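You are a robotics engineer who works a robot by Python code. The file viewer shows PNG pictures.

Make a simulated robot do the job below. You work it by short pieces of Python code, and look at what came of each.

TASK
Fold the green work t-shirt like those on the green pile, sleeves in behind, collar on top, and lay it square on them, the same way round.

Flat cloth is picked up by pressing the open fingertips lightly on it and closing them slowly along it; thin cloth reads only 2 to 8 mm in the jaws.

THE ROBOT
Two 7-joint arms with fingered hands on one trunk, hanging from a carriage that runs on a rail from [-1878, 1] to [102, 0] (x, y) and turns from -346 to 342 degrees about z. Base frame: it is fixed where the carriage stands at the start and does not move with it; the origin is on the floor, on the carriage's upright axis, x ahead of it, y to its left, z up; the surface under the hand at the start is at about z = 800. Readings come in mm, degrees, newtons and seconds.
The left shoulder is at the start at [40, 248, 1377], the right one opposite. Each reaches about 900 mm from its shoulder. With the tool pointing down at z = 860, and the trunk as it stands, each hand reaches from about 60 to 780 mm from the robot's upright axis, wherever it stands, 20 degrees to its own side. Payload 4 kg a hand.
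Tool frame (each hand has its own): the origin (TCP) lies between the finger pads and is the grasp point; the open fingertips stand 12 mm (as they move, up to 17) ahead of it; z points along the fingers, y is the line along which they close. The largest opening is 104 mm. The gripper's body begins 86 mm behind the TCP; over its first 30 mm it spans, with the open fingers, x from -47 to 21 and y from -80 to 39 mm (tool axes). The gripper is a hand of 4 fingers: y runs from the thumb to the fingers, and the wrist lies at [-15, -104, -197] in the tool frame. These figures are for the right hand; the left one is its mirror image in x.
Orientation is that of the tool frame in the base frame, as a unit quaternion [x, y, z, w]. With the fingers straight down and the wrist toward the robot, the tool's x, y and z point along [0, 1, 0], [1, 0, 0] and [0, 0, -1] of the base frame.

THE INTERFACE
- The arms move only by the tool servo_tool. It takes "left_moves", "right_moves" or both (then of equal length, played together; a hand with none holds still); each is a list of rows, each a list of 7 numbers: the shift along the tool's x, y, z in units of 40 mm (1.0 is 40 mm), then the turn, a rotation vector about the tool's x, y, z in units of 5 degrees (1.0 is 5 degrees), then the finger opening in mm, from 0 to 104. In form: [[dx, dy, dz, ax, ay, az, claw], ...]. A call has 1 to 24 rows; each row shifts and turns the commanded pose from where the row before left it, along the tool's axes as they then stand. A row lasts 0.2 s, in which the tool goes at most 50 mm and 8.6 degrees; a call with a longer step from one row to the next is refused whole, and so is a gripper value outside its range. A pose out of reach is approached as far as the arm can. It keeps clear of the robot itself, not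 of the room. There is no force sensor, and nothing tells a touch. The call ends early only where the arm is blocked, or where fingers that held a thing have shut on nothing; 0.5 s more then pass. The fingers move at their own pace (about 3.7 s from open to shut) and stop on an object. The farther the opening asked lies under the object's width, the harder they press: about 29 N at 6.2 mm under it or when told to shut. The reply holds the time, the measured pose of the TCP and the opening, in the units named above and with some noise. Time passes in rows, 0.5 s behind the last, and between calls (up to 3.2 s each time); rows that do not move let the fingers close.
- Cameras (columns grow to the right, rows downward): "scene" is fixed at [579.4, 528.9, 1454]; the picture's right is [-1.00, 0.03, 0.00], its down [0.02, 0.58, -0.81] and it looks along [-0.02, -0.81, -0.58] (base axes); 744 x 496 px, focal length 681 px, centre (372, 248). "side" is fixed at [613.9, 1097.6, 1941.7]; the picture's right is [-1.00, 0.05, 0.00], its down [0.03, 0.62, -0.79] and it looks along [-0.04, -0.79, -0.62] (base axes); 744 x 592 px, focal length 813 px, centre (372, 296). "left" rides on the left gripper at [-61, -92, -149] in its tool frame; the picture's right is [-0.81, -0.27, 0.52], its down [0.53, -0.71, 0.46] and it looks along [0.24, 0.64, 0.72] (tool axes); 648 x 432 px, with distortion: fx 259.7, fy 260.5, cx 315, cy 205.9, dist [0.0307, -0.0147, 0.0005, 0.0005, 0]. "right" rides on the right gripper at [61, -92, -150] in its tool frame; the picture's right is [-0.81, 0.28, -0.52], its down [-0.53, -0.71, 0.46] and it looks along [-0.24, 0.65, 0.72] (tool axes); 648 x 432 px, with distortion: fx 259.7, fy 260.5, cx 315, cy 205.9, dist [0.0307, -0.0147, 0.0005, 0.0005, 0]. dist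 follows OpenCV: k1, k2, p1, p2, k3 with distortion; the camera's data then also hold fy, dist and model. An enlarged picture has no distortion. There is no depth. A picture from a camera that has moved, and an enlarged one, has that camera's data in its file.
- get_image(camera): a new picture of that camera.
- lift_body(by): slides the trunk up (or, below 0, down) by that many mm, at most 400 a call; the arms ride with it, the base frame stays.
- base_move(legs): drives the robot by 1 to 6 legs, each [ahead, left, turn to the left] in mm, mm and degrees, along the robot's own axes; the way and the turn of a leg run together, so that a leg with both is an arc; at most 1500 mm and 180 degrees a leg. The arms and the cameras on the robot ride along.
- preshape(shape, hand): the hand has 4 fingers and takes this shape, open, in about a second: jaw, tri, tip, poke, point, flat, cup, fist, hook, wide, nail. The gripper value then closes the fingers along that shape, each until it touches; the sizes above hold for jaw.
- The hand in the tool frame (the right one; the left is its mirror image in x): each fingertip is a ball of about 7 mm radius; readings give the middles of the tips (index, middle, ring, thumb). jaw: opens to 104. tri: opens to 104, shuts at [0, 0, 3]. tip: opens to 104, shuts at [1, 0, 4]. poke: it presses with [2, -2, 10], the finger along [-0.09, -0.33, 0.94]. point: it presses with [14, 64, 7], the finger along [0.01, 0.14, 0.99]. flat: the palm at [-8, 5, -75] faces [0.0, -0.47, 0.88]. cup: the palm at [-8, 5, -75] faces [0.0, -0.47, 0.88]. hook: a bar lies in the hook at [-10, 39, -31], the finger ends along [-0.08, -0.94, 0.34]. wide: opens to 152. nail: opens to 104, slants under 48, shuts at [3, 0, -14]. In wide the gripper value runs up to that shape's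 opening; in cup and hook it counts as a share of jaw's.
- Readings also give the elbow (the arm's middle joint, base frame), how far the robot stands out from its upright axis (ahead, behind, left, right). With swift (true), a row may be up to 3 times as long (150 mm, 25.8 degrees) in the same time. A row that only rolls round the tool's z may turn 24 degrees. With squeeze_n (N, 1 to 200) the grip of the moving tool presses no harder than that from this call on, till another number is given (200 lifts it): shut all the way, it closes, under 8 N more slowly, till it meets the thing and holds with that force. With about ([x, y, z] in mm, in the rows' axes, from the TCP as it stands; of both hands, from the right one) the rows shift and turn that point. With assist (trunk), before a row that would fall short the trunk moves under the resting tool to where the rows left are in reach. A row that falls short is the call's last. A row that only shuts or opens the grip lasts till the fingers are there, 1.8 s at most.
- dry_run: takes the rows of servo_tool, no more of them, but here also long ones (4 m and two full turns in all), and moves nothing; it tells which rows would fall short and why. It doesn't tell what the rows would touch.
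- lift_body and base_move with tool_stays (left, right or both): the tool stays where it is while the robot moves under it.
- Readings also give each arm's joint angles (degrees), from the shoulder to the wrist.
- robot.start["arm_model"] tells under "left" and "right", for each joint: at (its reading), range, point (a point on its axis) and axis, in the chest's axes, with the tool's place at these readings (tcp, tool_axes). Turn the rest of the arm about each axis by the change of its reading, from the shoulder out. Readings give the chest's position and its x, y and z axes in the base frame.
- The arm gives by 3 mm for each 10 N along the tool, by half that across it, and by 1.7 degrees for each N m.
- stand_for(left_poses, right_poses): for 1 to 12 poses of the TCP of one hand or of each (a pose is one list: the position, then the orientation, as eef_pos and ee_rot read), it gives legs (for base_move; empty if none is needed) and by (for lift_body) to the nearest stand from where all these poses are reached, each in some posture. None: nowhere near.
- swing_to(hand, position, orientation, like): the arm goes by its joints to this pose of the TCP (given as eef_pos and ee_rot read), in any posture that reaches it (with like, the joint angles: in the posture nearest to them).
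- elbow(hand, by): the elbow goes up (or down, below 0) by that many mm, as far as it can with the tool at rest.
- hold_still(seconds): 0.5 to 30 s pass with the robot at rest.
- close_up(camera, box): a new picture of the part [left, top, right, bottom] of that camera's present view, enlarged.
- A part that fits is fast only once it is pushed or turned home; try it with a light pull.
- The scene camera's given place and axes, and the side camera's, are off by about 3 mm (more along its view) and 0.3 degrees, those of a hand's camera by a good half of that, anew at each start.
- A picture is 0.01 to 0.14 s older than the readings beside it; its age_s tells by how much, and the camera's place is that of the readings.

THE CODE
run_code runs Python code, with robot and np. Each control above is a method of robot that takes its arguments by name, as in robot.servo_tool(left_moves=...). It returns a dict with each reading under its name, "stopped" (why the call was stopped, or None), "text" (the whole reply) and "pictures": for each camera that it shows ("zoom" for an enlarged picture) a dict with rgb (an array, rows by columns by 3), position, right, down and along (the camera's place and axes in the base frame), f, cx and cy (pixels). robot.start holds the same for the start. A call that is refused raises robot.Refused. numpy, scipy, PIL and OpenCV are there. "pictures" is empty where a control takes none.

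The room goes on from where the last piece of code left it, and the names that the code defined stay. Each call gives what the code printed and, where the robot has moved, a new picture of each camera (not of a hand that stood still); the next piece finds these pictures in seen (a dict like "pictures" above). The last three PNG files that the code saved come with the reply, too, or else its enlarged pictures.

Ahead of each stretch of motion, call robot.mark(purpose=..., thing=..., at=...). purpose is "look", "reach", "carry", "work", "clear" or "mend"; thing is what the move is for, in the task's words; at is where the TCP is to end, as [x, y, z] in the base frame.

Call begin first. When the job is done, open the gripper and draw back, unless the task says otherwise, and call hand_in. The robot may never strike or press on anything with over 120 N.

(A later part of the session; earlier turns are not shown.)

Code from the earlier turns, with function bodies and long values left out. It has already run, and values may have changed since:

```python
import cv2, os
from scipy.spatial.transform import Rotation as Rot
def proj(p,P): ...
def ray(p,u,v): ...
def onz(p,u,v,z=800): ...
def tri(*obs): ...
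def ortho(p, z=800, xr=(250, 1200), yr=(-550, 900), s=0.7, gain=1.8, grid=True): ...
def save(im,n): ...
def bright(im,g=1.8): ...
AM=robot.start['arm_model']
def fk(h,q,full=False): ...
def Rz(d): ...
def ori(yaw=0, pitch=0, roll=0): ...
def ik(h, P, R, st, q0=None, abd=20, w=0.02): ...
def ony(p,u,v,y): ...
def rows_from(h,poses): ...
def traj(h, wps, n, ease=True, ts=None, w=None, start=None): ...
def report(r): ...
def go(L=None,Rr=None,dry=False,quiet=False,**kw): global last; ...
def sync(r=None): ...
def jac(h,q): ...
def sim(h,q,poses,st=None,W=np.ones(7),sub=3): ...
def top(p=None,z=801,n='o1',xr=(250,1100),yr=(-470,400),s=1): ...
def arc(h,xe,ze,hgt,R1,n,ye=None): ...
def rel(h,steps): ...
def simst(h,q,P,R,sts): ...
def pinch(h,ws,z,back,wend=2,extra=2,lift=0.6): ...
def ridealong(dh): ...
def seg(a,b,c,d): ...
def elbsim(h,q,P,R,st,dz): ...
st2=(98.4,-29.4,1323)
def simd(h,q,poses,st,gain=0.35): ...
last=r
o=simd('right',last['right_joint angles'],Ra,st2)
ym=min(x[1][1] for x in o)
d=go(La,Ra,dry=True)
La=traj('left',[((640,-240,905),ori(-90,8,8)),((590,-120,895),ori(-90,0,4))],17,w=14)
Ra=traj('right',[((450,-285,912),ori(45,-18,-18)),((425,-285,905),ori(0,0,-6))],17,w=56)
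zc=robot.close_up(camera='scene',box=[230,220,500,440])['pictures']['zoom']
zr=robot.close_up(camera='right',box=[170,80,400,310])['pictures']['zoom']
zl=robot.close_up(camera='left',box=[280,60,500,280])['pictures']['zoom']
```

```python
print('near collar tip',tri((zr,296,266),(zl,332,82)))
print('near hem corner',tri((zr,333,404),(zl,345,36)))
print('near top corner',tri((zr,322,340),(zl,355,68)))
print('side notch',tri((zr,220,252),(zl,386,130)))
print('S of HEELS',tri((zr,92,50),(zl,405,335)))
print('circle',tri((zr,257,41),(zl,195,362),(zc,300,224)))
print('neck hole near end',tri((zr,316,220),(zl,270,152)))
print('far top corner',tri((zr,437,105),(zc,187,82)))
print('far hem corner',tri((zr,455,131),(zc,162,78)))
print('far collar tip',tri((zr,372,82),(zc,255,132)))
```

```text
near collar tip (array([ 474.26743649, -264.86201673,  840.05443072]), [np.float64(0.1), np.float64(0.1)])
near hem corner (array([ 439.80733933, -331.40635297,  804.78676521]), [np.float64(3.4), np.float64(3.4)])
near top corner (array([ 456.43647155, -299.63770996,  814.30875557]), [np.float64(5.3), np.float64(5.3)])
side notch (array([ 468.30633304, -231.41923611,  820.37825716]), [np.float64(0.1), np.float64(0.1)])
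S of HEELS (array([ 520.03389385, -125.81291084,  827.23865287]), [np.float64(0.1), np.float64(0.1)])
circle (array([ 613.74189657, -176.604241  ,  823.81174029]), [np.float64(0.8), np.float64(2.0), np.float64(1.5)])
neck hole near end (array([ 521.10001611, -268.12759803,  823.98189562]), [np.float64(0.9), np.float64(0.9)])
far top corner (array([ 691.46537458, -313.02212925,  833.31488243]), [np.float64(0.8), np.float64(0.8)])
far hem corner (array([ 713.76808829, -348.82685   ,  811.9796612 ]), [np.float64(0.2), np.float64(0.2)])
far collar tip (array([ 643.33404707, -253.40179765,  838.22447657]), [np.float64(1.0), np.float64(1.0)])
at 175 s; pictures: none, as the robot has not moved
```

```python
robot.mark(purpose='work',thing='green work t-shirt (turn the collar out flat)',at=[635,-348,828])
RLg=ori(-90,2,2); RRg=ori(0,0,-8)
La=traj('left',[((612,-180,860),RLg),((618,-208,836),RLg),((622,-250,833),RLg),((628,-300,831),RLg),((635,-352,826),RLg),((640,-345,875),ori(-90,6,6))],20,ts=[0.2,0.34,0.48,0.65,0.84,1],w=14)
Ra=traj('right',[((488,-215,880),RRg),((495,-225,845),RRg),((492,-255,835),RRg),((484,-298,832),RRg),((474,-345,825),RRg),((455,-325,875),RRg)],20,ts=[0.2,0.34,0.48,0.65,0.84,1],w=12)
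o=simd('right',last['right_joint angles'],Ra,st2); ym=min(x[1][1] for x in o); print(ym,o[-1][:2])
ol=sim('left',last['left_joint angles'],La)
print([int(min(seg(a_[2],La[i][0],b_[2],Ra[i][0]),seg(a_[1],a_[2],b_[2],Ra[i][0]))) for i,(a_,b_) in enumerate(zip(ol,o))])
# hand cameras against the other hand
print([int(min(seg(*(2*[La[i][0]+La[i][1]@np.array([-61,-92,-149])]),o[i][2],Ra[i][0]),np.linalg.norm(La[i][0]+La[i][1]@np.array([-61,-92,-149])-Ra[i][0]-Ra[i][1]@np.array([61,-92,-150])))) for i in range(20)])
d=go(La,Ra,dry=True)
```

```text
-381.0 (array([  8.3,  26.6, -37.1, 112.2,  10.9, -66.7,  12.6]), array([   7., -381., 1031.]))
[213, 189, 164, 144, 131, 127, 124, 125, 127, 131, 136, 142, 147, 153, 158, 163, 169, 175, 181, 185]
[239, 215, 192, 172, 160, 155, 152, 152, 154, 156, 158, 161, 164, 167, 171, 174, 176, 177, 177, 177]
left_moves max step 21.5 1.6
right_moves max step 22.8 0.5
every row is in reach
left fingertips at the last pose, as now bent (base frame): [[635.0, -360.0, 872.0], [652.0, -359.0, 873.0], [668.0, -360.0, 878.0], [641.0, -331.0, 870.0]]
right fingertips at the last pose, as now bent (base frame): [[490.0, -320.0, 870.0], [490.0, -336.0, 873.0], [490.0, -353.0, 878.0], [419.0, -326.0, 872.0]]
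at 175 s; pictures: scene, side
```

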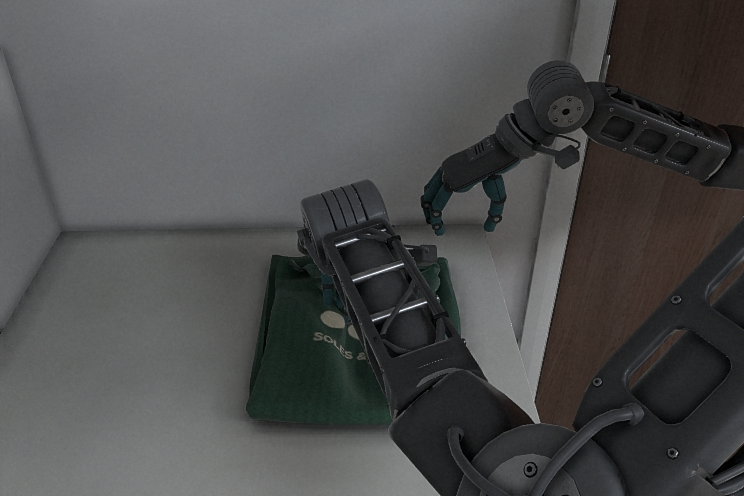

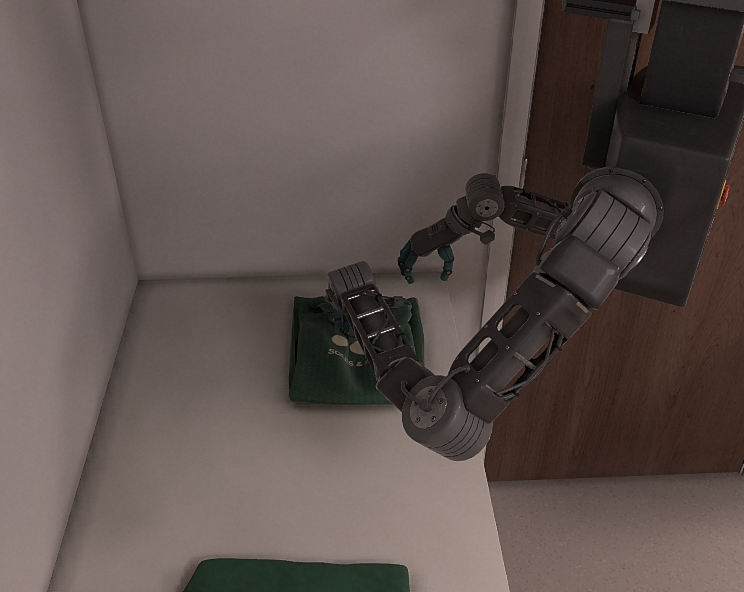

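```python
Ra=traj('right',[((486,-230,882),ori(0,0,10)),((495,-226,847),ori(0,0,10)),((492,-255,836),ori(0,0,3)),((484,-298,832),ori(0,0,-8)),((474,-347,826),ori(0,0,-19)),((450,-320,875),ori(0,0,-14))],20,ts=[0.2,0.34,0.48,0.65,0.84,1],w=12)
o=simd('right',last['right_joint angles'],Ra,st2); ym=min(x[1][1] for x in o); print(ym,o[-1][:2])
d=go(La,Ra,dry=True)
if ym>-370 and 'every row' in d['text']:
    r=go(La,Ra)
zl=robot.get_image(camera='left')['pictures']['left'];zr=robot.get_image(camera='right')['pictures']['right']
save(ortho(zr,z=820,xr=(400,760),yr=(-400,30),s=1.7,gain=2.4),'o2');save(bright(zl['rgb'],2.4),'z2')
zc=robot.close_up(camera='scene',box=[230,220,500,440])['pictures']['zoom'];save(bright(zc['rgb'],2.4),'z1')
```

```text
-359.0 (array([  5.4,  23.1, -37.2, 113.6,   1.5, -69.1,  10.6]), array([   4., -358., 1021.]))
left_moves max step 21.5 1.6
right_moves max step 20.4 4.3
every row is in reach
left fingertips at the last pose, as now bent (base frame): [[635.0, -360.0, 872.0], [652.0, -359.0, 873.0], [668.0, -360.0, 878.0], [641.0, -331.0, 870.0]]
right fingertips at the last pose, as now bent (base frame): [[485.0, -315.0, 870.0], [485.0, -332.0, 874.0], [485.0, -348.0, 881.0], [414.0, -322.0, 872.0]]
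t 179.9 stopped None chest [98.4, 0.0, 1322.9] [101.8, -1.5, -29.4] out [690.0, 90.0, 350.0, 430.0]
left [ 640.3 -344.7  875.1] d [0.3 0.3 0.1] dR [0.4 0.  0.2] w 15.1 elbow [476.1, 89.9, 1107.8] q [45.4, 7.0, -52.3, 57.6, 54.0, -45.6, -32.4]
   tips [[-6.2, 13.5, 3.8], [11.0, 14.5, 3.9], [27.3, 13.8, 1.4], [0.6, -14.8, 3.0]] z [872.0, 873.8, 877.9, 870.7]
right [ 449.6 -320.1  875.3] d [-0.4 -0.1  0.3] dR [-0.1  0.   0. ] w 10.9 elbow [2.1, -351.0, 1018.2] q [4.3, 22.1, -35.9, 113.8, 0.8, -69.2, 9.2]
   tips [[6.4, 12.4, 4.4], [-11.4, 13.2, 4.0], [-28.4, 13.1, -0.8], [0.4, -14.1, 3.3]] z [869.5, 874.2, 883.0, 872.0]
at 180 s; pictures: scene, right, left, side, o2.png, z2.png, z1.png
```

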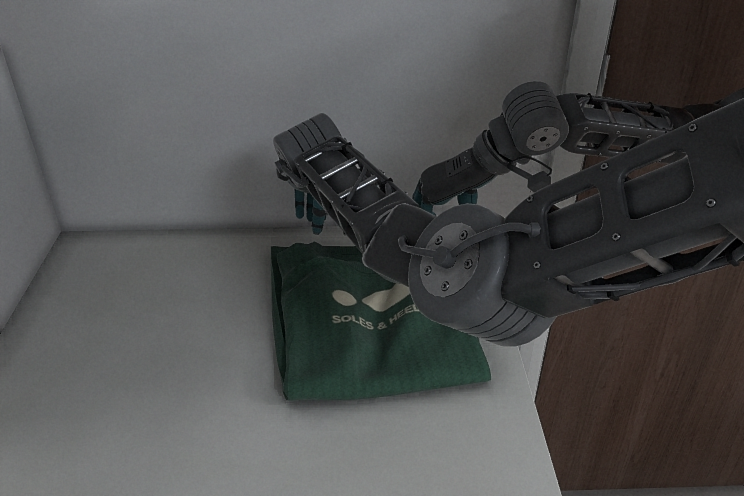

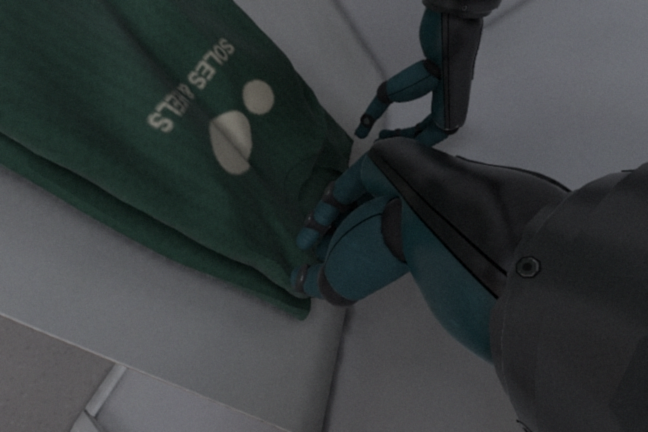

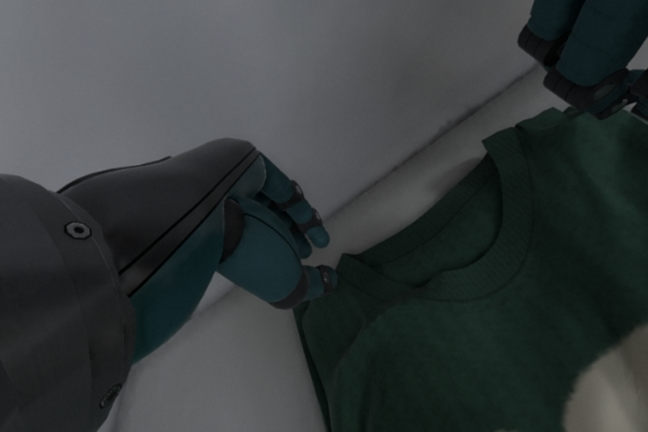

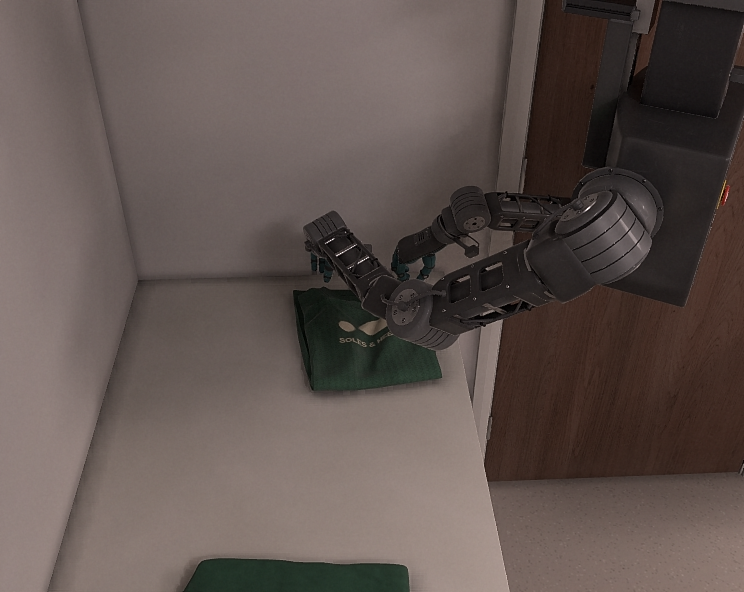

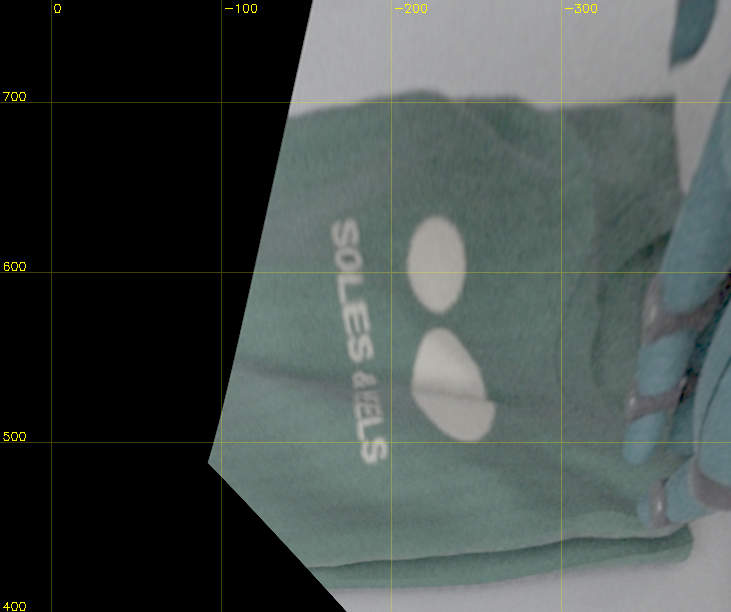

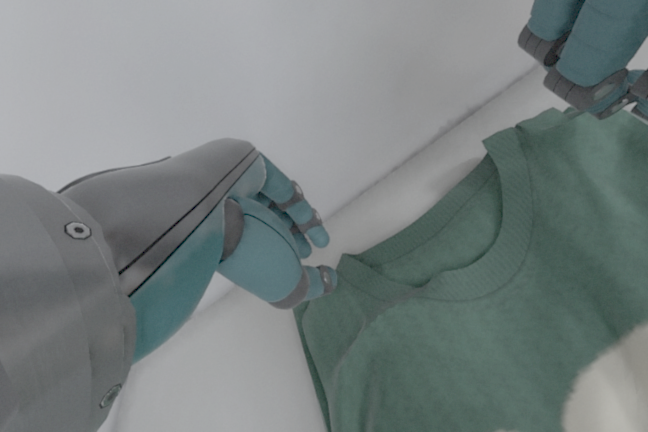

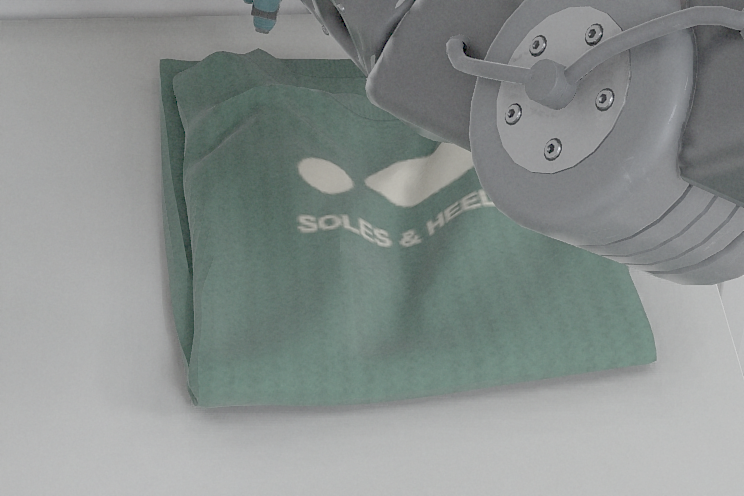

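```python
P={}
for c in ['scene','side','left','right']:
    r=robot.get_image(camera=c); P[c]=r['pictures'][c]
save(P['scene']['rgb'],'a.png'); 
im=ortho(P['scene'],825,(350,800),(-450,50),2,1.5)
save(im,'b.png')
im=ortho(P['side'],825,(350,800),(-450,50),2,1.5)
save(im,'c.png')
print({k:v for k,v in r.items() if k not in('pictures','text')})
```

```text
{'stopped': None, 'taken': ''}
at 180 s; pictures: a.png.png, b.png.png, c.png.png
```

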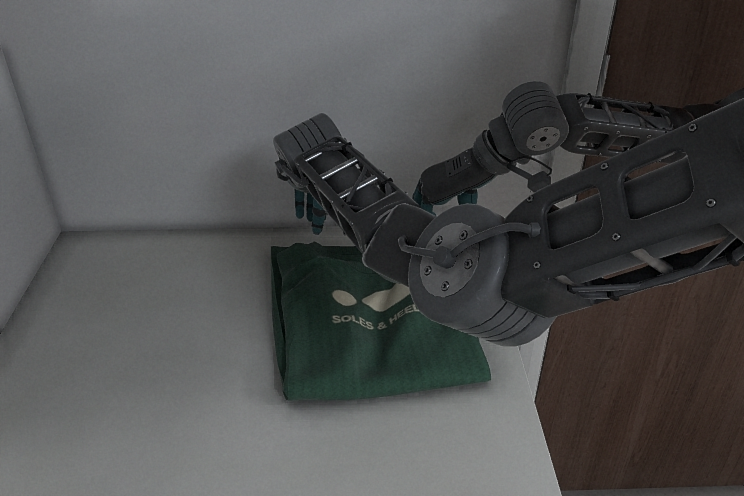

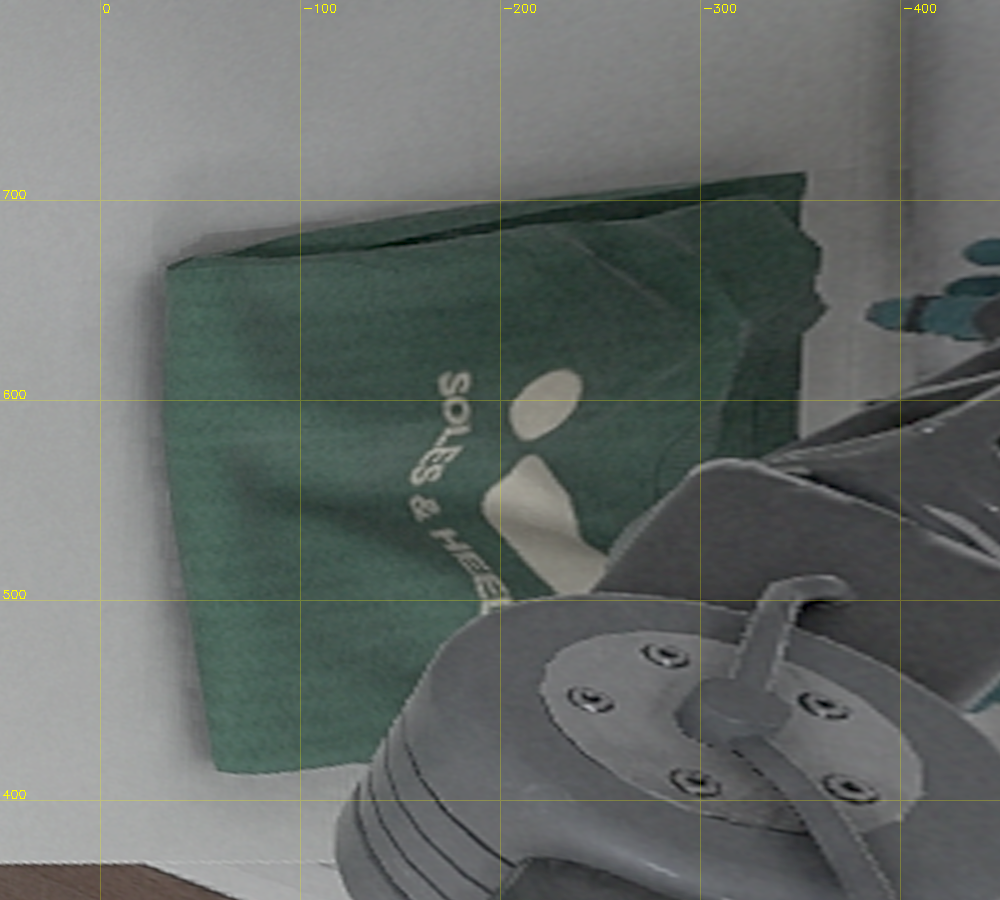

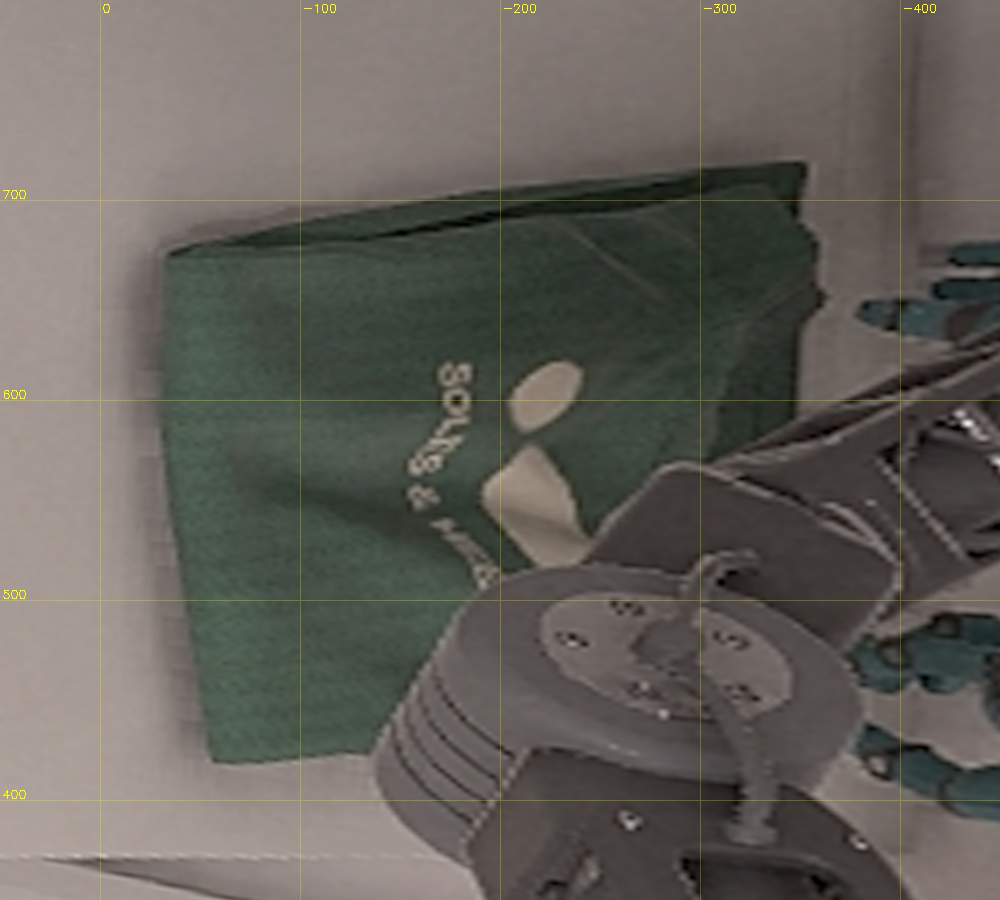

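```python
save(bright(cv2.resize(P['left']['rgb'],None,fx=1.7,fy=1.7,interpolation=cv2.INTER_CUBIC),1.6),'a')
save(bright(cv2.resize(P['right']['rgb'],None,fx=1.7,fy=1.7,interpolation=cv2.INTER_CUBIC),1.6),'b')
save(np.hstack([ortho(P['left'],815,(380,780),(-460,-160),2,1.6),ortho(P['right'],815,(380,780),(-460,-160),2,1.6)]),'c')
for h in ['left','right']: print(P[h]['position'])
print(last['text'])
```

```text
[ 563.2 -239.1 1006.7]
[ 357.4 -223.7 1004.7]
time: 179.9
left_eef_pos: [640.3, -344.7, 875.1]
left_ee_rot: [0.997, 0.004, 0.052, 0.049]
left_width: 15.1
left_shape: jaw
left_fingertips: [[-6.2, 13.5, 3.8], [11.0, 14.5, 3.9], [27.3, 13.8, 1.4], [0.6, -14.8, 3.0]]
left_joint angles: [45.4, 7.0, -52.3, 57.6, 54.0, -45.6, -32.4]
left_elbow: [476.1, 89.9, 1107.8]
right_eef_pos: [449.6, -320.1, 875.3]
right_ee_rot: [0.702, 0.702, -0.087, 0.087]
right_width: 10.9
right_shape: jaw
right_fingertips: [[6.4, 12.4, 4.4], [-11.4, 13.2, 4.0], [-28.4, 13.1, -0.8], [0.4, -14.1, 3.3]]
right_joint angles: [4.3, 22.1, -35.9, 113.8, 0.8, -69.2, 9.2]
right_elbow: [2.1, -351.0, 1018.2]
left joints allow a turn about the tool's z of: [30.0, -100.0]
right joints allow a turn about the tool's z of: [70.0, -170.0]
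trunk travel left (down, up): [-445.0, 318.0]
robot x, y, heading: [101.8, -1.5, -29.4]
stands out: [690.0, 90.0, 350.0, 430.0]
chest position: [98.4, 0.0, 1322.9]
chest axes: [[0.8719, -0.4897, -0.0001], [0.4897, 0.8719, 0.0], [0.0, 0.0, 1.0]]
at 180 s; pictures: a.png, b.png, c.png
```

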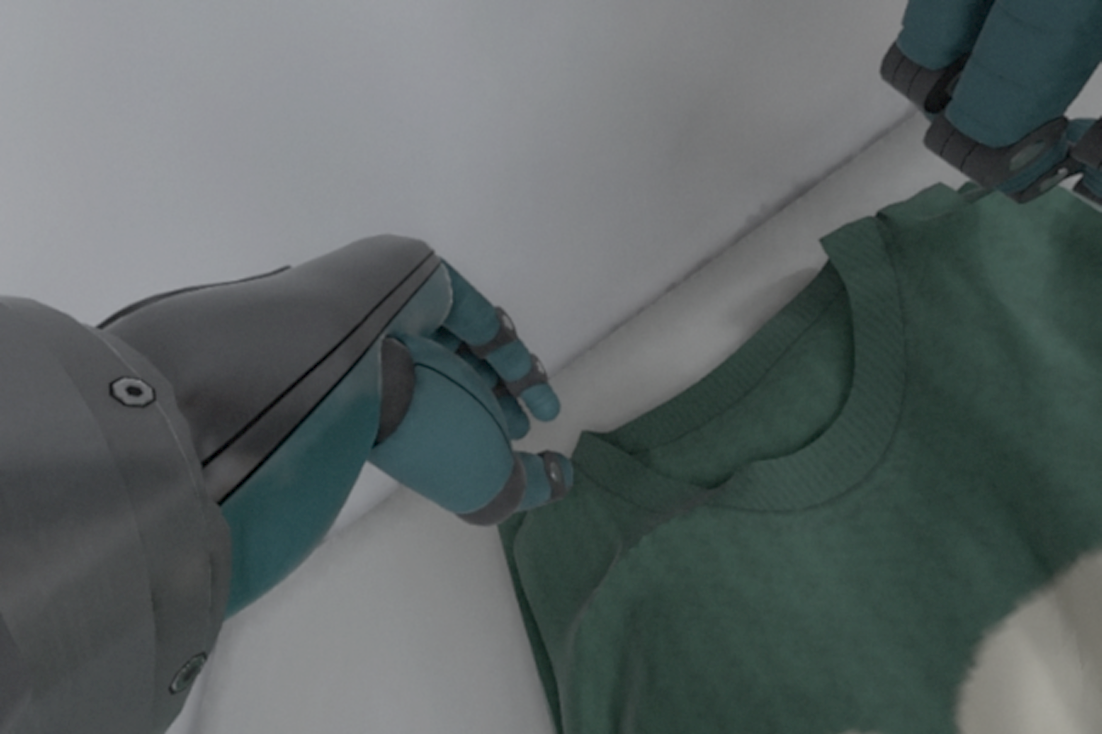

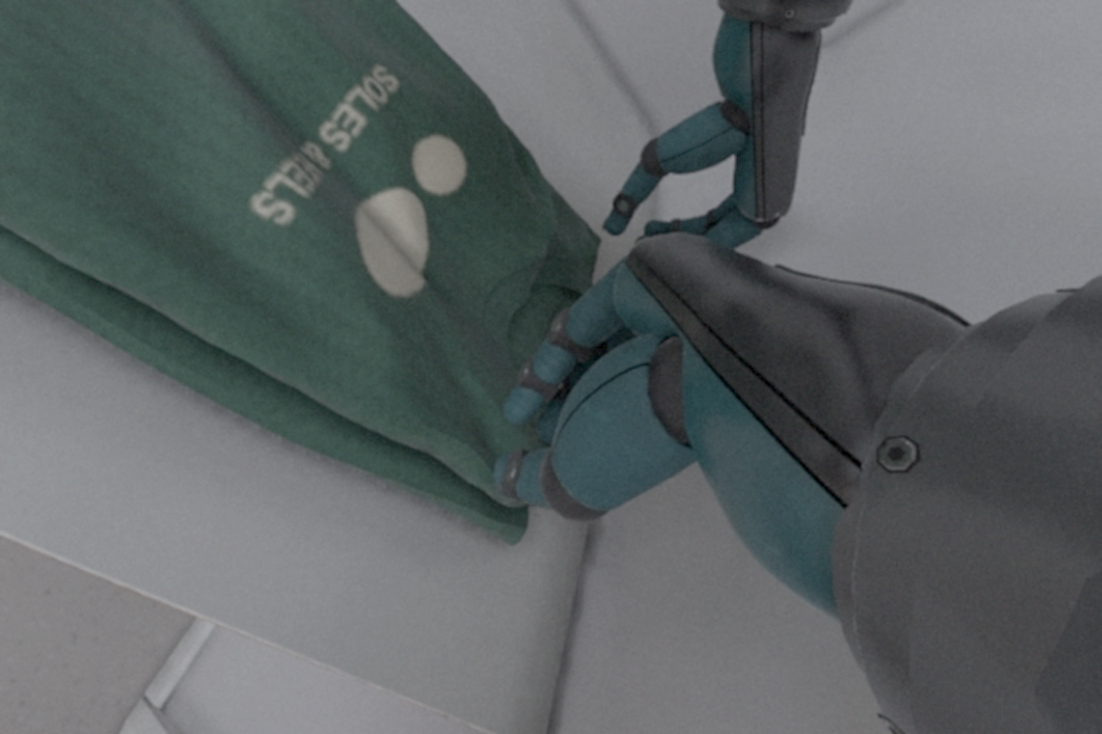

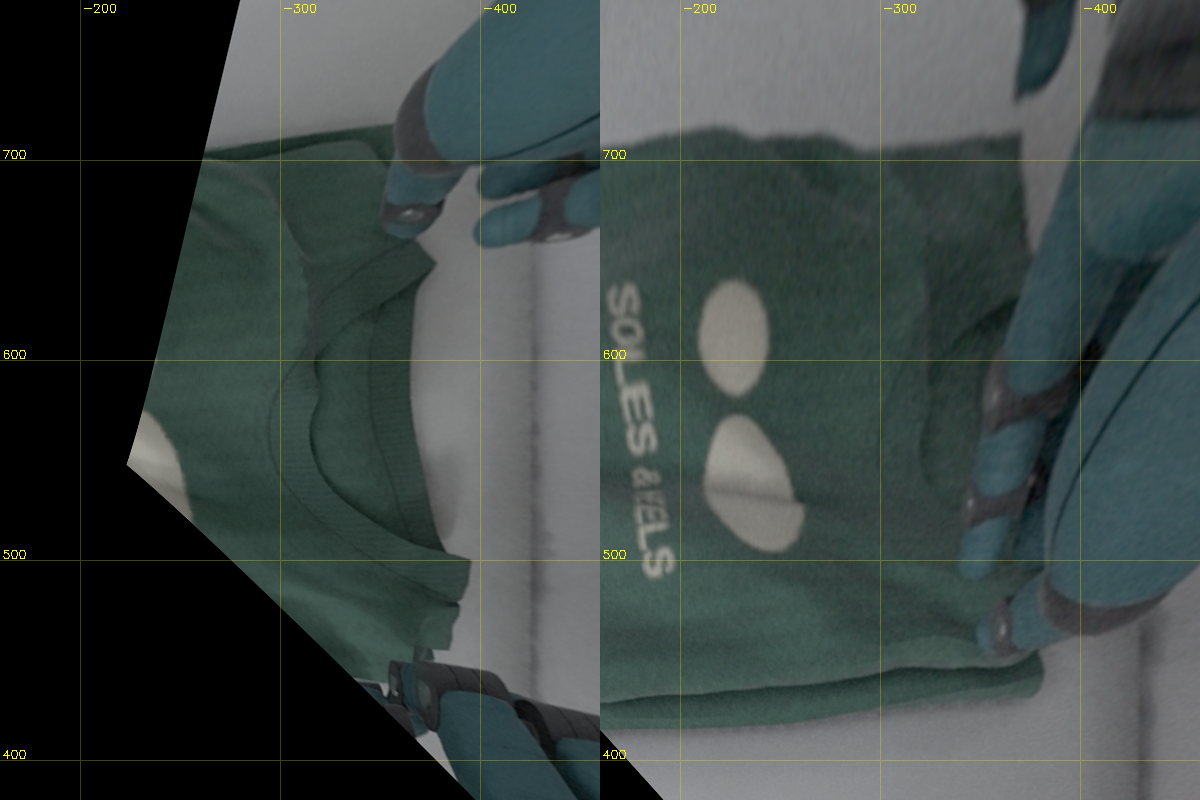

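```python
z1=robot.close_up(camera='scene',box=[255,225,375,305])['pictures']['zoom']
z2=robot.close_up(camera='right',box=[190,200,370,335])['pictures']['zoom']
z3=robot.close_up(camera='left',box=[270,220,450,400])['pictures']['zoom']
save(bright(z1['rgb'],1.8),'a');save(bright(z2['rgb'],1.8),'b');save(bright(z3['rgb'],1.8),'c')
print(z1['rgb'].shape,z2['rgb'].shape,z3['rgb'].shape)
```

```text
(496, 744, 3) (436, 648, 3) (436, 648, 3)
at 180 s; pictures: a.png, b.png, c.png
```

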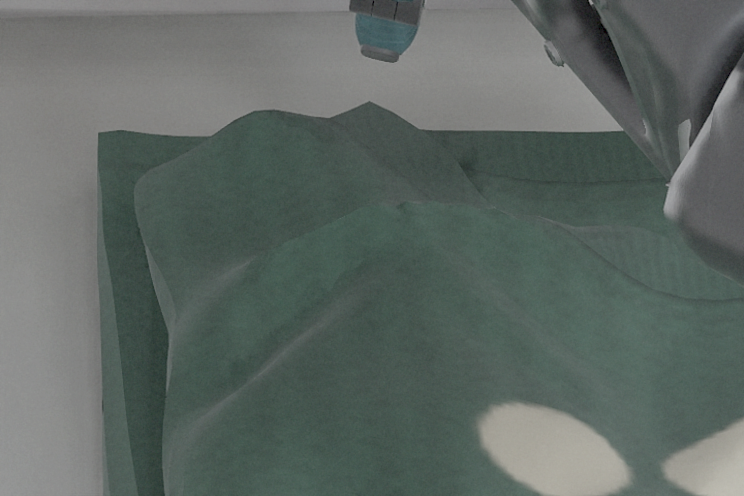

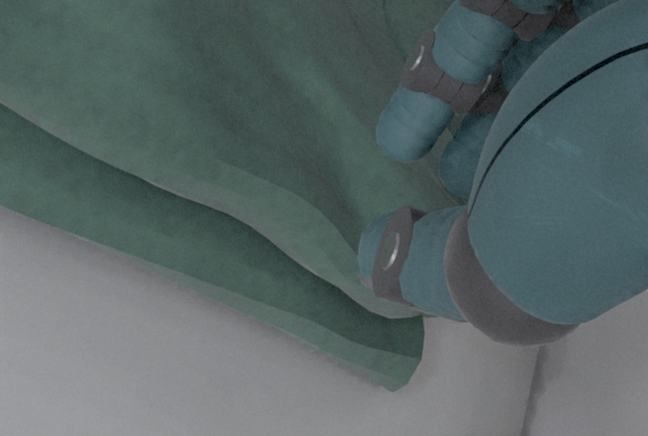

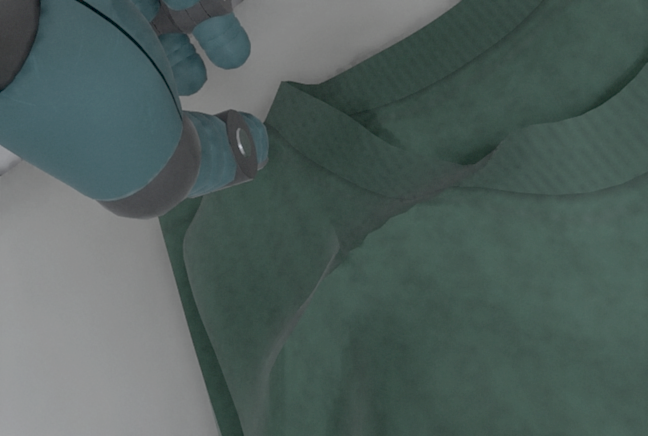

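```python
print('collar tip far',tri((z1,370,101),(z3,283,82)))
print('ridge',tri((z1,400,203),(z3,338,245)))
print('shoulder corner',tri((z1,136,185),(z3,185,235)))
for z in (803,808,812): print('hem far',onz(z1,98,132,z).round(0),onz(z1,200,136,z).round(0),'near',onz(z2,395,390,z).round(0),onz(z2,422,320,z).round(0), 'near side',onz(z2,200,300,z).round(0))
for z in (815,822,830): print('near top edge',onz(z2,390,316,z).round(0),onz(z2,300,265,z).round(0),onz(z2,235,215,z).round(0))
L=P['left']
for z in (815,825,835): print('near collar tip',onz(L,820/1.7,238/1.7,z).round(0),'sh',onz(L,940/1.7,183/1.7,z).round(0),onz(L,968/1.7,182/1.7,z).round(0))
zs=robot.close_up(camera='side',box=[250,190,450,350])['pictures']['zoom']
print(proj(P['side'],np.array([[717,-380,805],[435,-385,805]])))
```

```text
collar tip far (array([ 646.71425537, -376.71095764,  816.85264377]), [np.float64(0.2), np.float64(0.2)])
ridge (array([ 636.88202217, -305.00129921,  837.72090399]), [np.float64(1.9), np.float64(1.9)])
shoulder corner (array([ 705.3979416 , -343.42261282,  815.91803149]), [np.float64(0.9), np.float64(0.9)])
hem far [ 719. -384.  803.] [ 692. -381.  803.] near [ 437. -386.  803.] [ 459. -388.  803.] near side [ 429. -317.  803.]
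hem far [ 718. -377.  808.] [ 691. -374.  808.] near [ 435. -382.  808.] [ 457. -384.  808.] near side [ 427. -315.  808.]
hem far [ 717. -371.  812.] [ 691. -369.  812.] near [ 433. -379.  812.] [ 455. -381.  812.] near side [ 426. -313.  812.]
near top edge [ 449. -367.  815.] [ 446. -333.  815.] [ 447. -310.  815.]
near top edge [ 445. -362.  822.] [ 443. -329.  822.] [ 444. -307.  822.]
near top edge [ 441. -356.  830.] [ 439. -325.  830.] [ 440. -303.  830.]
near collar tip [ 499. -396.  815.] sh [ 455. -384.  815.] [ 450. -377.  815.]
near collar tip [ 502. -388.  825.] sh [ 461. -376.  825.] [ 456. -370.  825.]
near collar tip [ 506. -380.  835.] sh [ 466. -369.  835.] [ 462. -362.  835.]
[[295.00500412 290.11924351]
 [417.77020819 285.09457625]]
at 180 s; pictures: 280_zoom.png
```

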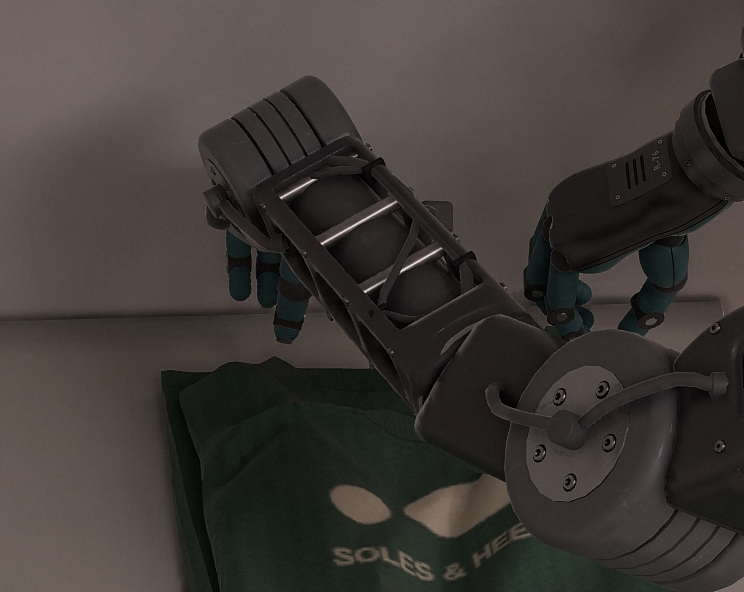

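```python
qR=last['right_joint angles']; qL=last['left_joint angles']
for yaw in (-10,-30,-40,-52):
    tr=traj('right',[((455,-343,813),ori(yaw,0,-4))],8)+[(np.array([455,-343,813.]),ori(yaw,0,-4),0)]*10
    o=simd('right',qR,tr,st2)
    print(yaw,o[7],'\n   ',o[-1])
tr=traj('left',[((675,-340,813),ori(-90,-2,4))],8)
print(simd('left',qL,tr,st2)[-1])
```

```text
-10 (array([  2.4,  19.6, -30.5, 102.7,   5.1, -59.3,  15.2]), array([-1.000e+00, -3.370e+02,  1.014e+03]), array([ 352., -326., 1011.]), 0.0) 
    (array([  2.4,  19.6, -30.5, 102.7,   5.1, -59.3,  15.2]), array([-1.000e+00, -3.370e+02,  1.014e+03]), array([ 352., -326., 1011.]), 0.0)
-30 (array([  1.4,  13.5, -30.9, 101.9, -11.8, -67.2,  35.7]), array([  11., -306., 1005.]), array([ 364., -292., 1011.]), 0.0) 
    (array([  3.3,  16.4, -33.9, 101.9, -10.2, -67.8,  39. ]), array([  13., -323., 1009.]), array([ 364., -292., 1011.]), 0.0)
-40 (array([  2.4,  11.5, -32.4, 100.4, -17.9, -72.3,  46. ]), array([  22., -297., 1003.]), array([ 374., -277., 1011.]), 0.0) 
    (array([  5.6,  15.9, -37.3, 100.4, -14.7, -73.7,  51.1]), array([  25., -325., 1010.]), array([ 374., -277., 1011.]), 0.0)
-52 (array([  4.3,   8.9, -33.9,  97.8, -23.3, -79.1,  57.4]), array([  38., -289., 1003.]), array([ 390., -261., 1011.]), 0.0) 
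    (array([  9.1,  15. , -41.1,  97.8, -17.6, -81.6,  64.2]), array([  43., -328., 1012.]), array([ 390., -261., 1011.]), 0.0)
(array([ 56.4,  -7.1, -57.6,  18.4,  72.5, -41. , -54. ]), array([ 462.,    5., 1161.]), array([ 670., -240., 1013.]), 7.4)
at 180 s; pictures: none, as the robot has not moved
```

```python
np.set_printoptions(suppress=True,linewidth=200)
print(AM['right']['range']);print(AM['left']['range'])
for hd in (-29.4,-35,-40):
  for cz in (1323,1290,1260):
    st=(98.4,hd,cz)
    tr=traj('left',[((675,-340,813),ori(-90,-2,4))],8); o=simd('left',qL,tr+tr[-1:]*6,st)[-1]
    s='hd %g cz %d L %s %s %s'%(hd,cz,o[0],o[1],o[3])
    print(s)
    for yaw in(-40,-52):
        tr=traj('right',[((455,-343,813),ori(yaw,0,-4))],8); o=simd('right',qR,tr+tr[-1:]*15,st)[-1]
        print('      R',yaw,o[0],o[1],o[3])
```

```text
[[-66.0, 170.0], [-23.0, 147.0], [-147.0, 147.0], [2.0, 144.0], [-164.0, 164.0], [-115.0, 115.0], [-172.0, 172.0]]
[[-66.0, 170.0], [-23.0, 147.0], [-147.0, 147.0], [2.0, 144.0], [-164.0, 164.0], [-115.0, 115.0], [-172.0, 172.0]]
hd -29.4 cz 1323 L [ 57.3  -6.5 -63.7  18.6  78.5 -40.1 -53.6] [ 464.    5. 1162.] 6.9
      R -40 [  6.1  16.5 -38.  100.4 -14.3 -73.9  51.8] [  25. -329. 1011.] 0.0
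      R -52 [  9.9  15.9 -42.3  97.8 -16.7 -81.9  65.3] [  44. -334. 1014.] 0.0
hd -29.4 cz 1290 L [ 57.6  -0.8 -64.5  31.   72.9 -43.8 -43.6] [ 484.   31. 1127.] 0.0
      R -40 [  6.5  16.6 -36.9 105.3 -13.1 -78.6  49.4] [  27. -331.  979.] 0.0
      R -52 [  9.6  15.3 -40.1 102.6 -16.7 -86.2  61.8] [  45. -331.  980.] 0.0
hd -29.4 cz 1260 L [ 58.    3.3 -64.6  40.2  69.4 -47.3 -36.8] [ 497.   50. 1099.] 0.0
      R -40 [  7.4  16.5 -36.  109.2 -12.1 -83.   47.5] [  31. -333.  950.] 0.0
      R -52 [  9.9  14.6 -38.6 106.6 -16.5 -90.2  58.9] [  49. -329.  950.] 0.0
hd -35 cz 1323 L [ 51.8   6.5 -59.4  37.1  67.7 -42.2 -41. ] [ 497.   37. 1134.] 0.0
      R -40 [ 13.   15.7 -46.1  95.9 -11.4 -73.5  53.4] [  26. -334. 1018.] 0.0
      R -52 [ 16.8  14.7 -50.6  93.2 -13.3 -81.4  67.2] [  46. -339. 1023.] 0.0
hd -35 cz 1290 L [ 51.5  10.2 -57.8  46.4  63.1 -46.7 -34.6] [ 508.   55. 1101.] 0.0
      R -40 [ 13.5  16.  -45.  100.8 -10.1 -78.2  51.3] [  28. -337.  986.] 0.0
      R -52 [ 16.7  14.5 -48.5  98.1 -12.9 -85.7  64. ] [  46. -339.  990.] 0.0
hd -35 cz 1260 L [ 51.7  12.4 -56.1  52.6  60.4 -50.7 -30.8] [ 515.   66. 1074.] 0.0
      R -40 [ 14.5  16.1 -44.1 104.8  -8.9 -82.5  49.6] [  31. -341.  958.] 0.0
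      R -52 [ 17.   14.1 -46.9 102.1 -12.6 -89.7  61.3] [  49. -338.  960.] 0.0
hd -40 cz 1323 L [ 45.8  14.7 -52.2  48.8  59.8 -44.9 -34.8] [ 512.   54. 1113.] 0.0
      R -40 [ 19.4  14.5 -53.9  91.8  -8.2 -72.7  55.4] [  27. -339. 1027.] 0.0
      R -52 [ 23.   12.9 -58.2  89.   -9.7 -80.4  69. ] [  47. -343. 1033.] 0.0
hd -40 cz 1290 L [ 45.5  17.1 -50.2  56.   56.7 -49.6 -30.5] [ 519.   66. 1082.] 0.0
      R -40 [ 20.   15.  -52.7  96.7  -6.8 -77.4  53.4] [  28. -344.  996.] 0.0
      R -52 [ 23.2  13.2 -56.3  93.9  -9.  -84.9  66.3] [  47. -345. 1001.] 0.0
hd -40 cz 1260 L [ 46.4  19.3 -50.2  61.2  56.2 -52.9 -27.1] [ 528.   75. 1058.] 0.0
      R -40 [ 21.2  15.3 -51.9 100.7  -5.3 -81.6  52. ] [  31. -349.  969.] 0.0
      R -52 [ 23.7  13.  -54.6  97.9  -8.4 -88.9  63.9] [  50. -347.  972.] 0.0
at 180 s; pictures: none, as the robot has not moved
```

```python
pkC=np.array([559,-219.5]); pkA=-84.0; plC=np.array([696.5,488]); plA=-4.7
def pk2pile(p):
    return plC+(Rz(plA-pkA)[:2,:2]@(np.array(p[:2],float)-pkC))
PL=np.array([671,-341.5,816]); PR=np.array([455,-342.5,815.3])
print(pk2pile(PL),pk2pile(PR))
o=simd('left',qL,traj('left',[(PL,ori(-65,-1,3))],8)+[(PL,ori(-65,-1,3))]*8,st2)[-1]; print('L pick',o)
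o=simd('right',qR,traj('right',[(PR,ori(-48,7.6,-2))],8)+[(PR,ori(-48,7.6,-2))]*12,st2)[-1]; print('R pick',o)
def sh(h,st):
    C=Rz(st[1]); return C@fk(h,np.array(AM[h]['at'],float))[2][1]+np.array([st[0],0,st[2]])
def wr(h,P,R): return np.array(P)+R@np.array([15 if h=='left' else -15,-104,-197])
for pitch in(15,25,35):
  for hd in (10,15,20,25):
    s=''
    for cz in(1100,1180,1260):
        st=(98.4,hd,cz)
        dl=np.linalg.norm(sh('left',st)-wr('left',(822,578,862),ori(14,pitch,8)))
        dr=np.linalg.norm(sh('right',st)-wr('right',(795,368,862),ori(33,pitch,8)))
        s+='  cz%d L%.0f R%.0f'%(cz,dl,dr)
    print(pitch,hd,s)
```

```text
[837.1734221  575.40130614] [798.05204597 362.97127547]
L pick (array([ 53.6,   0.6, -69.6,  38. ,  47.5, -36.7,   2.9]), array([ 476.,   43., 1139.]), array([ 633., -248., 1016.]), 0.0)
R pick (array([  3.8,  15.8, -40.3, 100.7, -26. , -73.4,  64.6]), array([  16., -318., 1008.]), array([ 362., -252.,  997.]), 0.0)
15 10   cz1100 L650 R711  cz1180 L664 R724  cz1260 L687 R746
15 15   cz1100 L671 R691  cz1180 L684 R704  cz1260 L707 R727
15 20   cz1100 L692 R670  cz1180 L705 R684  cz1260 L726 R707
15 25   cz1100 L713 R649  cz1180 L726 R663  cz1260 L747 R687
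25 10   cz1100 L629 R690  cz1180 L647 R707  cz1260 L674 R732
25 15   cz1100 L649 R670  cz1180 L667 R687  cz1260 L693 R713
25 20   cz1100 L670 R650  cz1180 L687 R667  cz1260 L712 R694
25 25   cz1100 L691 R629  cz1180 L708 R647  cz1260 L732 R675
35 10   cz1100 L616 R677  cz1180 L638 R698  cz1260 L669 R727
35 15   cz1100 L635 R657  cz1180 L657 R678  cz1260 L688 R708
35 20   cz1100 L656 R637  cz1180 L677 R659  cz1260 L707 R690
35 25   cz1100 L677 R616  cz1180 L697 R639  cz1260 L726 R671
at 180 s; pictures: none, as the robot has not moved
```

```python
RL=ori(-65,-1,3); RR=ori(-48,7.6,-2)
Lt=traj('left',[(PL+[0,0,34],RL)],9,w=58); Rt=traj('right',[(PR+[0,0,34],RR)],9,w=57)
go(Lt,Rt,dry=True)
robot.mark(purpose='reach',thing='green work t-shirt (collar-end corners)',at=PL.tolist())
r=go(Lt,Rt)
def tipsb(r,h):
    R=Rot.from_quat(r[h+'_ee_rot']).as_matrix(); return np.array(r[h+'_eef_pos'])+np.array(r[h+'_fingertips'])@R.T
def drawtips(p,pts,s=1.7,g=1.6):
    im=np.ascontiguousarray(bright(cv2.resize(p['rgb'],None,fx=s,fy=s,interpolation=cv2.INTER_CUBIC),g))
    for u,v in proj(p,np.array(pts)): cv2.circle(im,(int(u*s),int(v*s)),5,(255,60,60),1)
    return im
TL=tipsb(r,'left');TR=tipsb(r,'right');print(TL.round(1),TR.round(1),sep='\n')
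for c in ['scene','left','right']: P[c]=robot.get_image(camera=c)['pictures'][c]
tl=TL.copy();tl[:,2]=[808,808,808,828];tr_=TR.copy();tr_[:,2]=[820,818,803,806]
save(drawtips(P['left'],np.r_[tl,tr_]),'a');save(drawtips(P['right'],np.r_[tl,tr_]),'b')
z1=robot.close_up(camera='scene',box=[240,190,480,350])['pictures']['zoom'];save(drawtips(z1,np.r_[tl,tr_],1.4),'c')
```

```text
left_moves max step 5.9 3.9
right_moves max step 5.1 7.3
every row is in reach
left fingertips at the last pose, as now bent (base frame): [[672.0, -357.0, 845.0], [688.0, -350.0, 846.0], [703.0, -343.0, 850.0], [665.0, -328.0, 847.0]]
right fingertips at the last pose, as now bent (base frame): [[468.0, -349.0, 847.0], [455.0, -360.0, 847.0], [442.0, -371.0, 852.0], [445.0, -333.0, 844.0]]
t 182.4 stopped None chest [98.5, -0.2, 1322.9] [101.8, -1.5, -29.4] out [740.0, 90.0, 320.0, 370.0]
left [ 671.7 -341.7  849.7] d [ 0.7 -0.2 -0.3] dR [-0.  -0.  -0.1] w 56.2 elbow [466.1, 55.1, 1119.0] q [47.8, 0.6, -51.6, 46.9, 33.8, -46.6, -1.0]
   tips [[-6.1, 35.4, 3.3], [10.9, 36.2, 3.9], [27.9, 35.6, -0.3], [-0.4, -37.0, 2.6]] z [845.5, 845.8, 850.9, 847.7]
right [ 454.8 -343.2  848.9] d [-0.2 -0.7 -0.4] dR [-0.3  0.1 -0.1] w 56.2 elbow [14.1, -300.9, 1003.0] q [1.5, 13.0, -36.0, 106.0, -27.1, -76.4, 58.0]
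   tips [[5.6, 34.7, 3.7], [-11.2, 34.8, 4.3], [-28.1, 35.9, 0.4], [-0.8, -37.3, 2.5]] z [849.7, 849.8, 854.4, 841.4]
[[ 681.2 -376.2  845.5]
 [ 697.  -369.8  845.8]
 [ 711.9 -362.3  850.9]
 [ 655.9 -308.2  847.7]]
[[ 482.2 -365.5  849.7]
 [ 469.8 -376.8  849.8]
 [ 457.6 -388.4  854.4]
 [ 429.6 -316.6  841.4]]
at 182 s; pictures: scene, right, left, side, a.png, b.png, c.png
```

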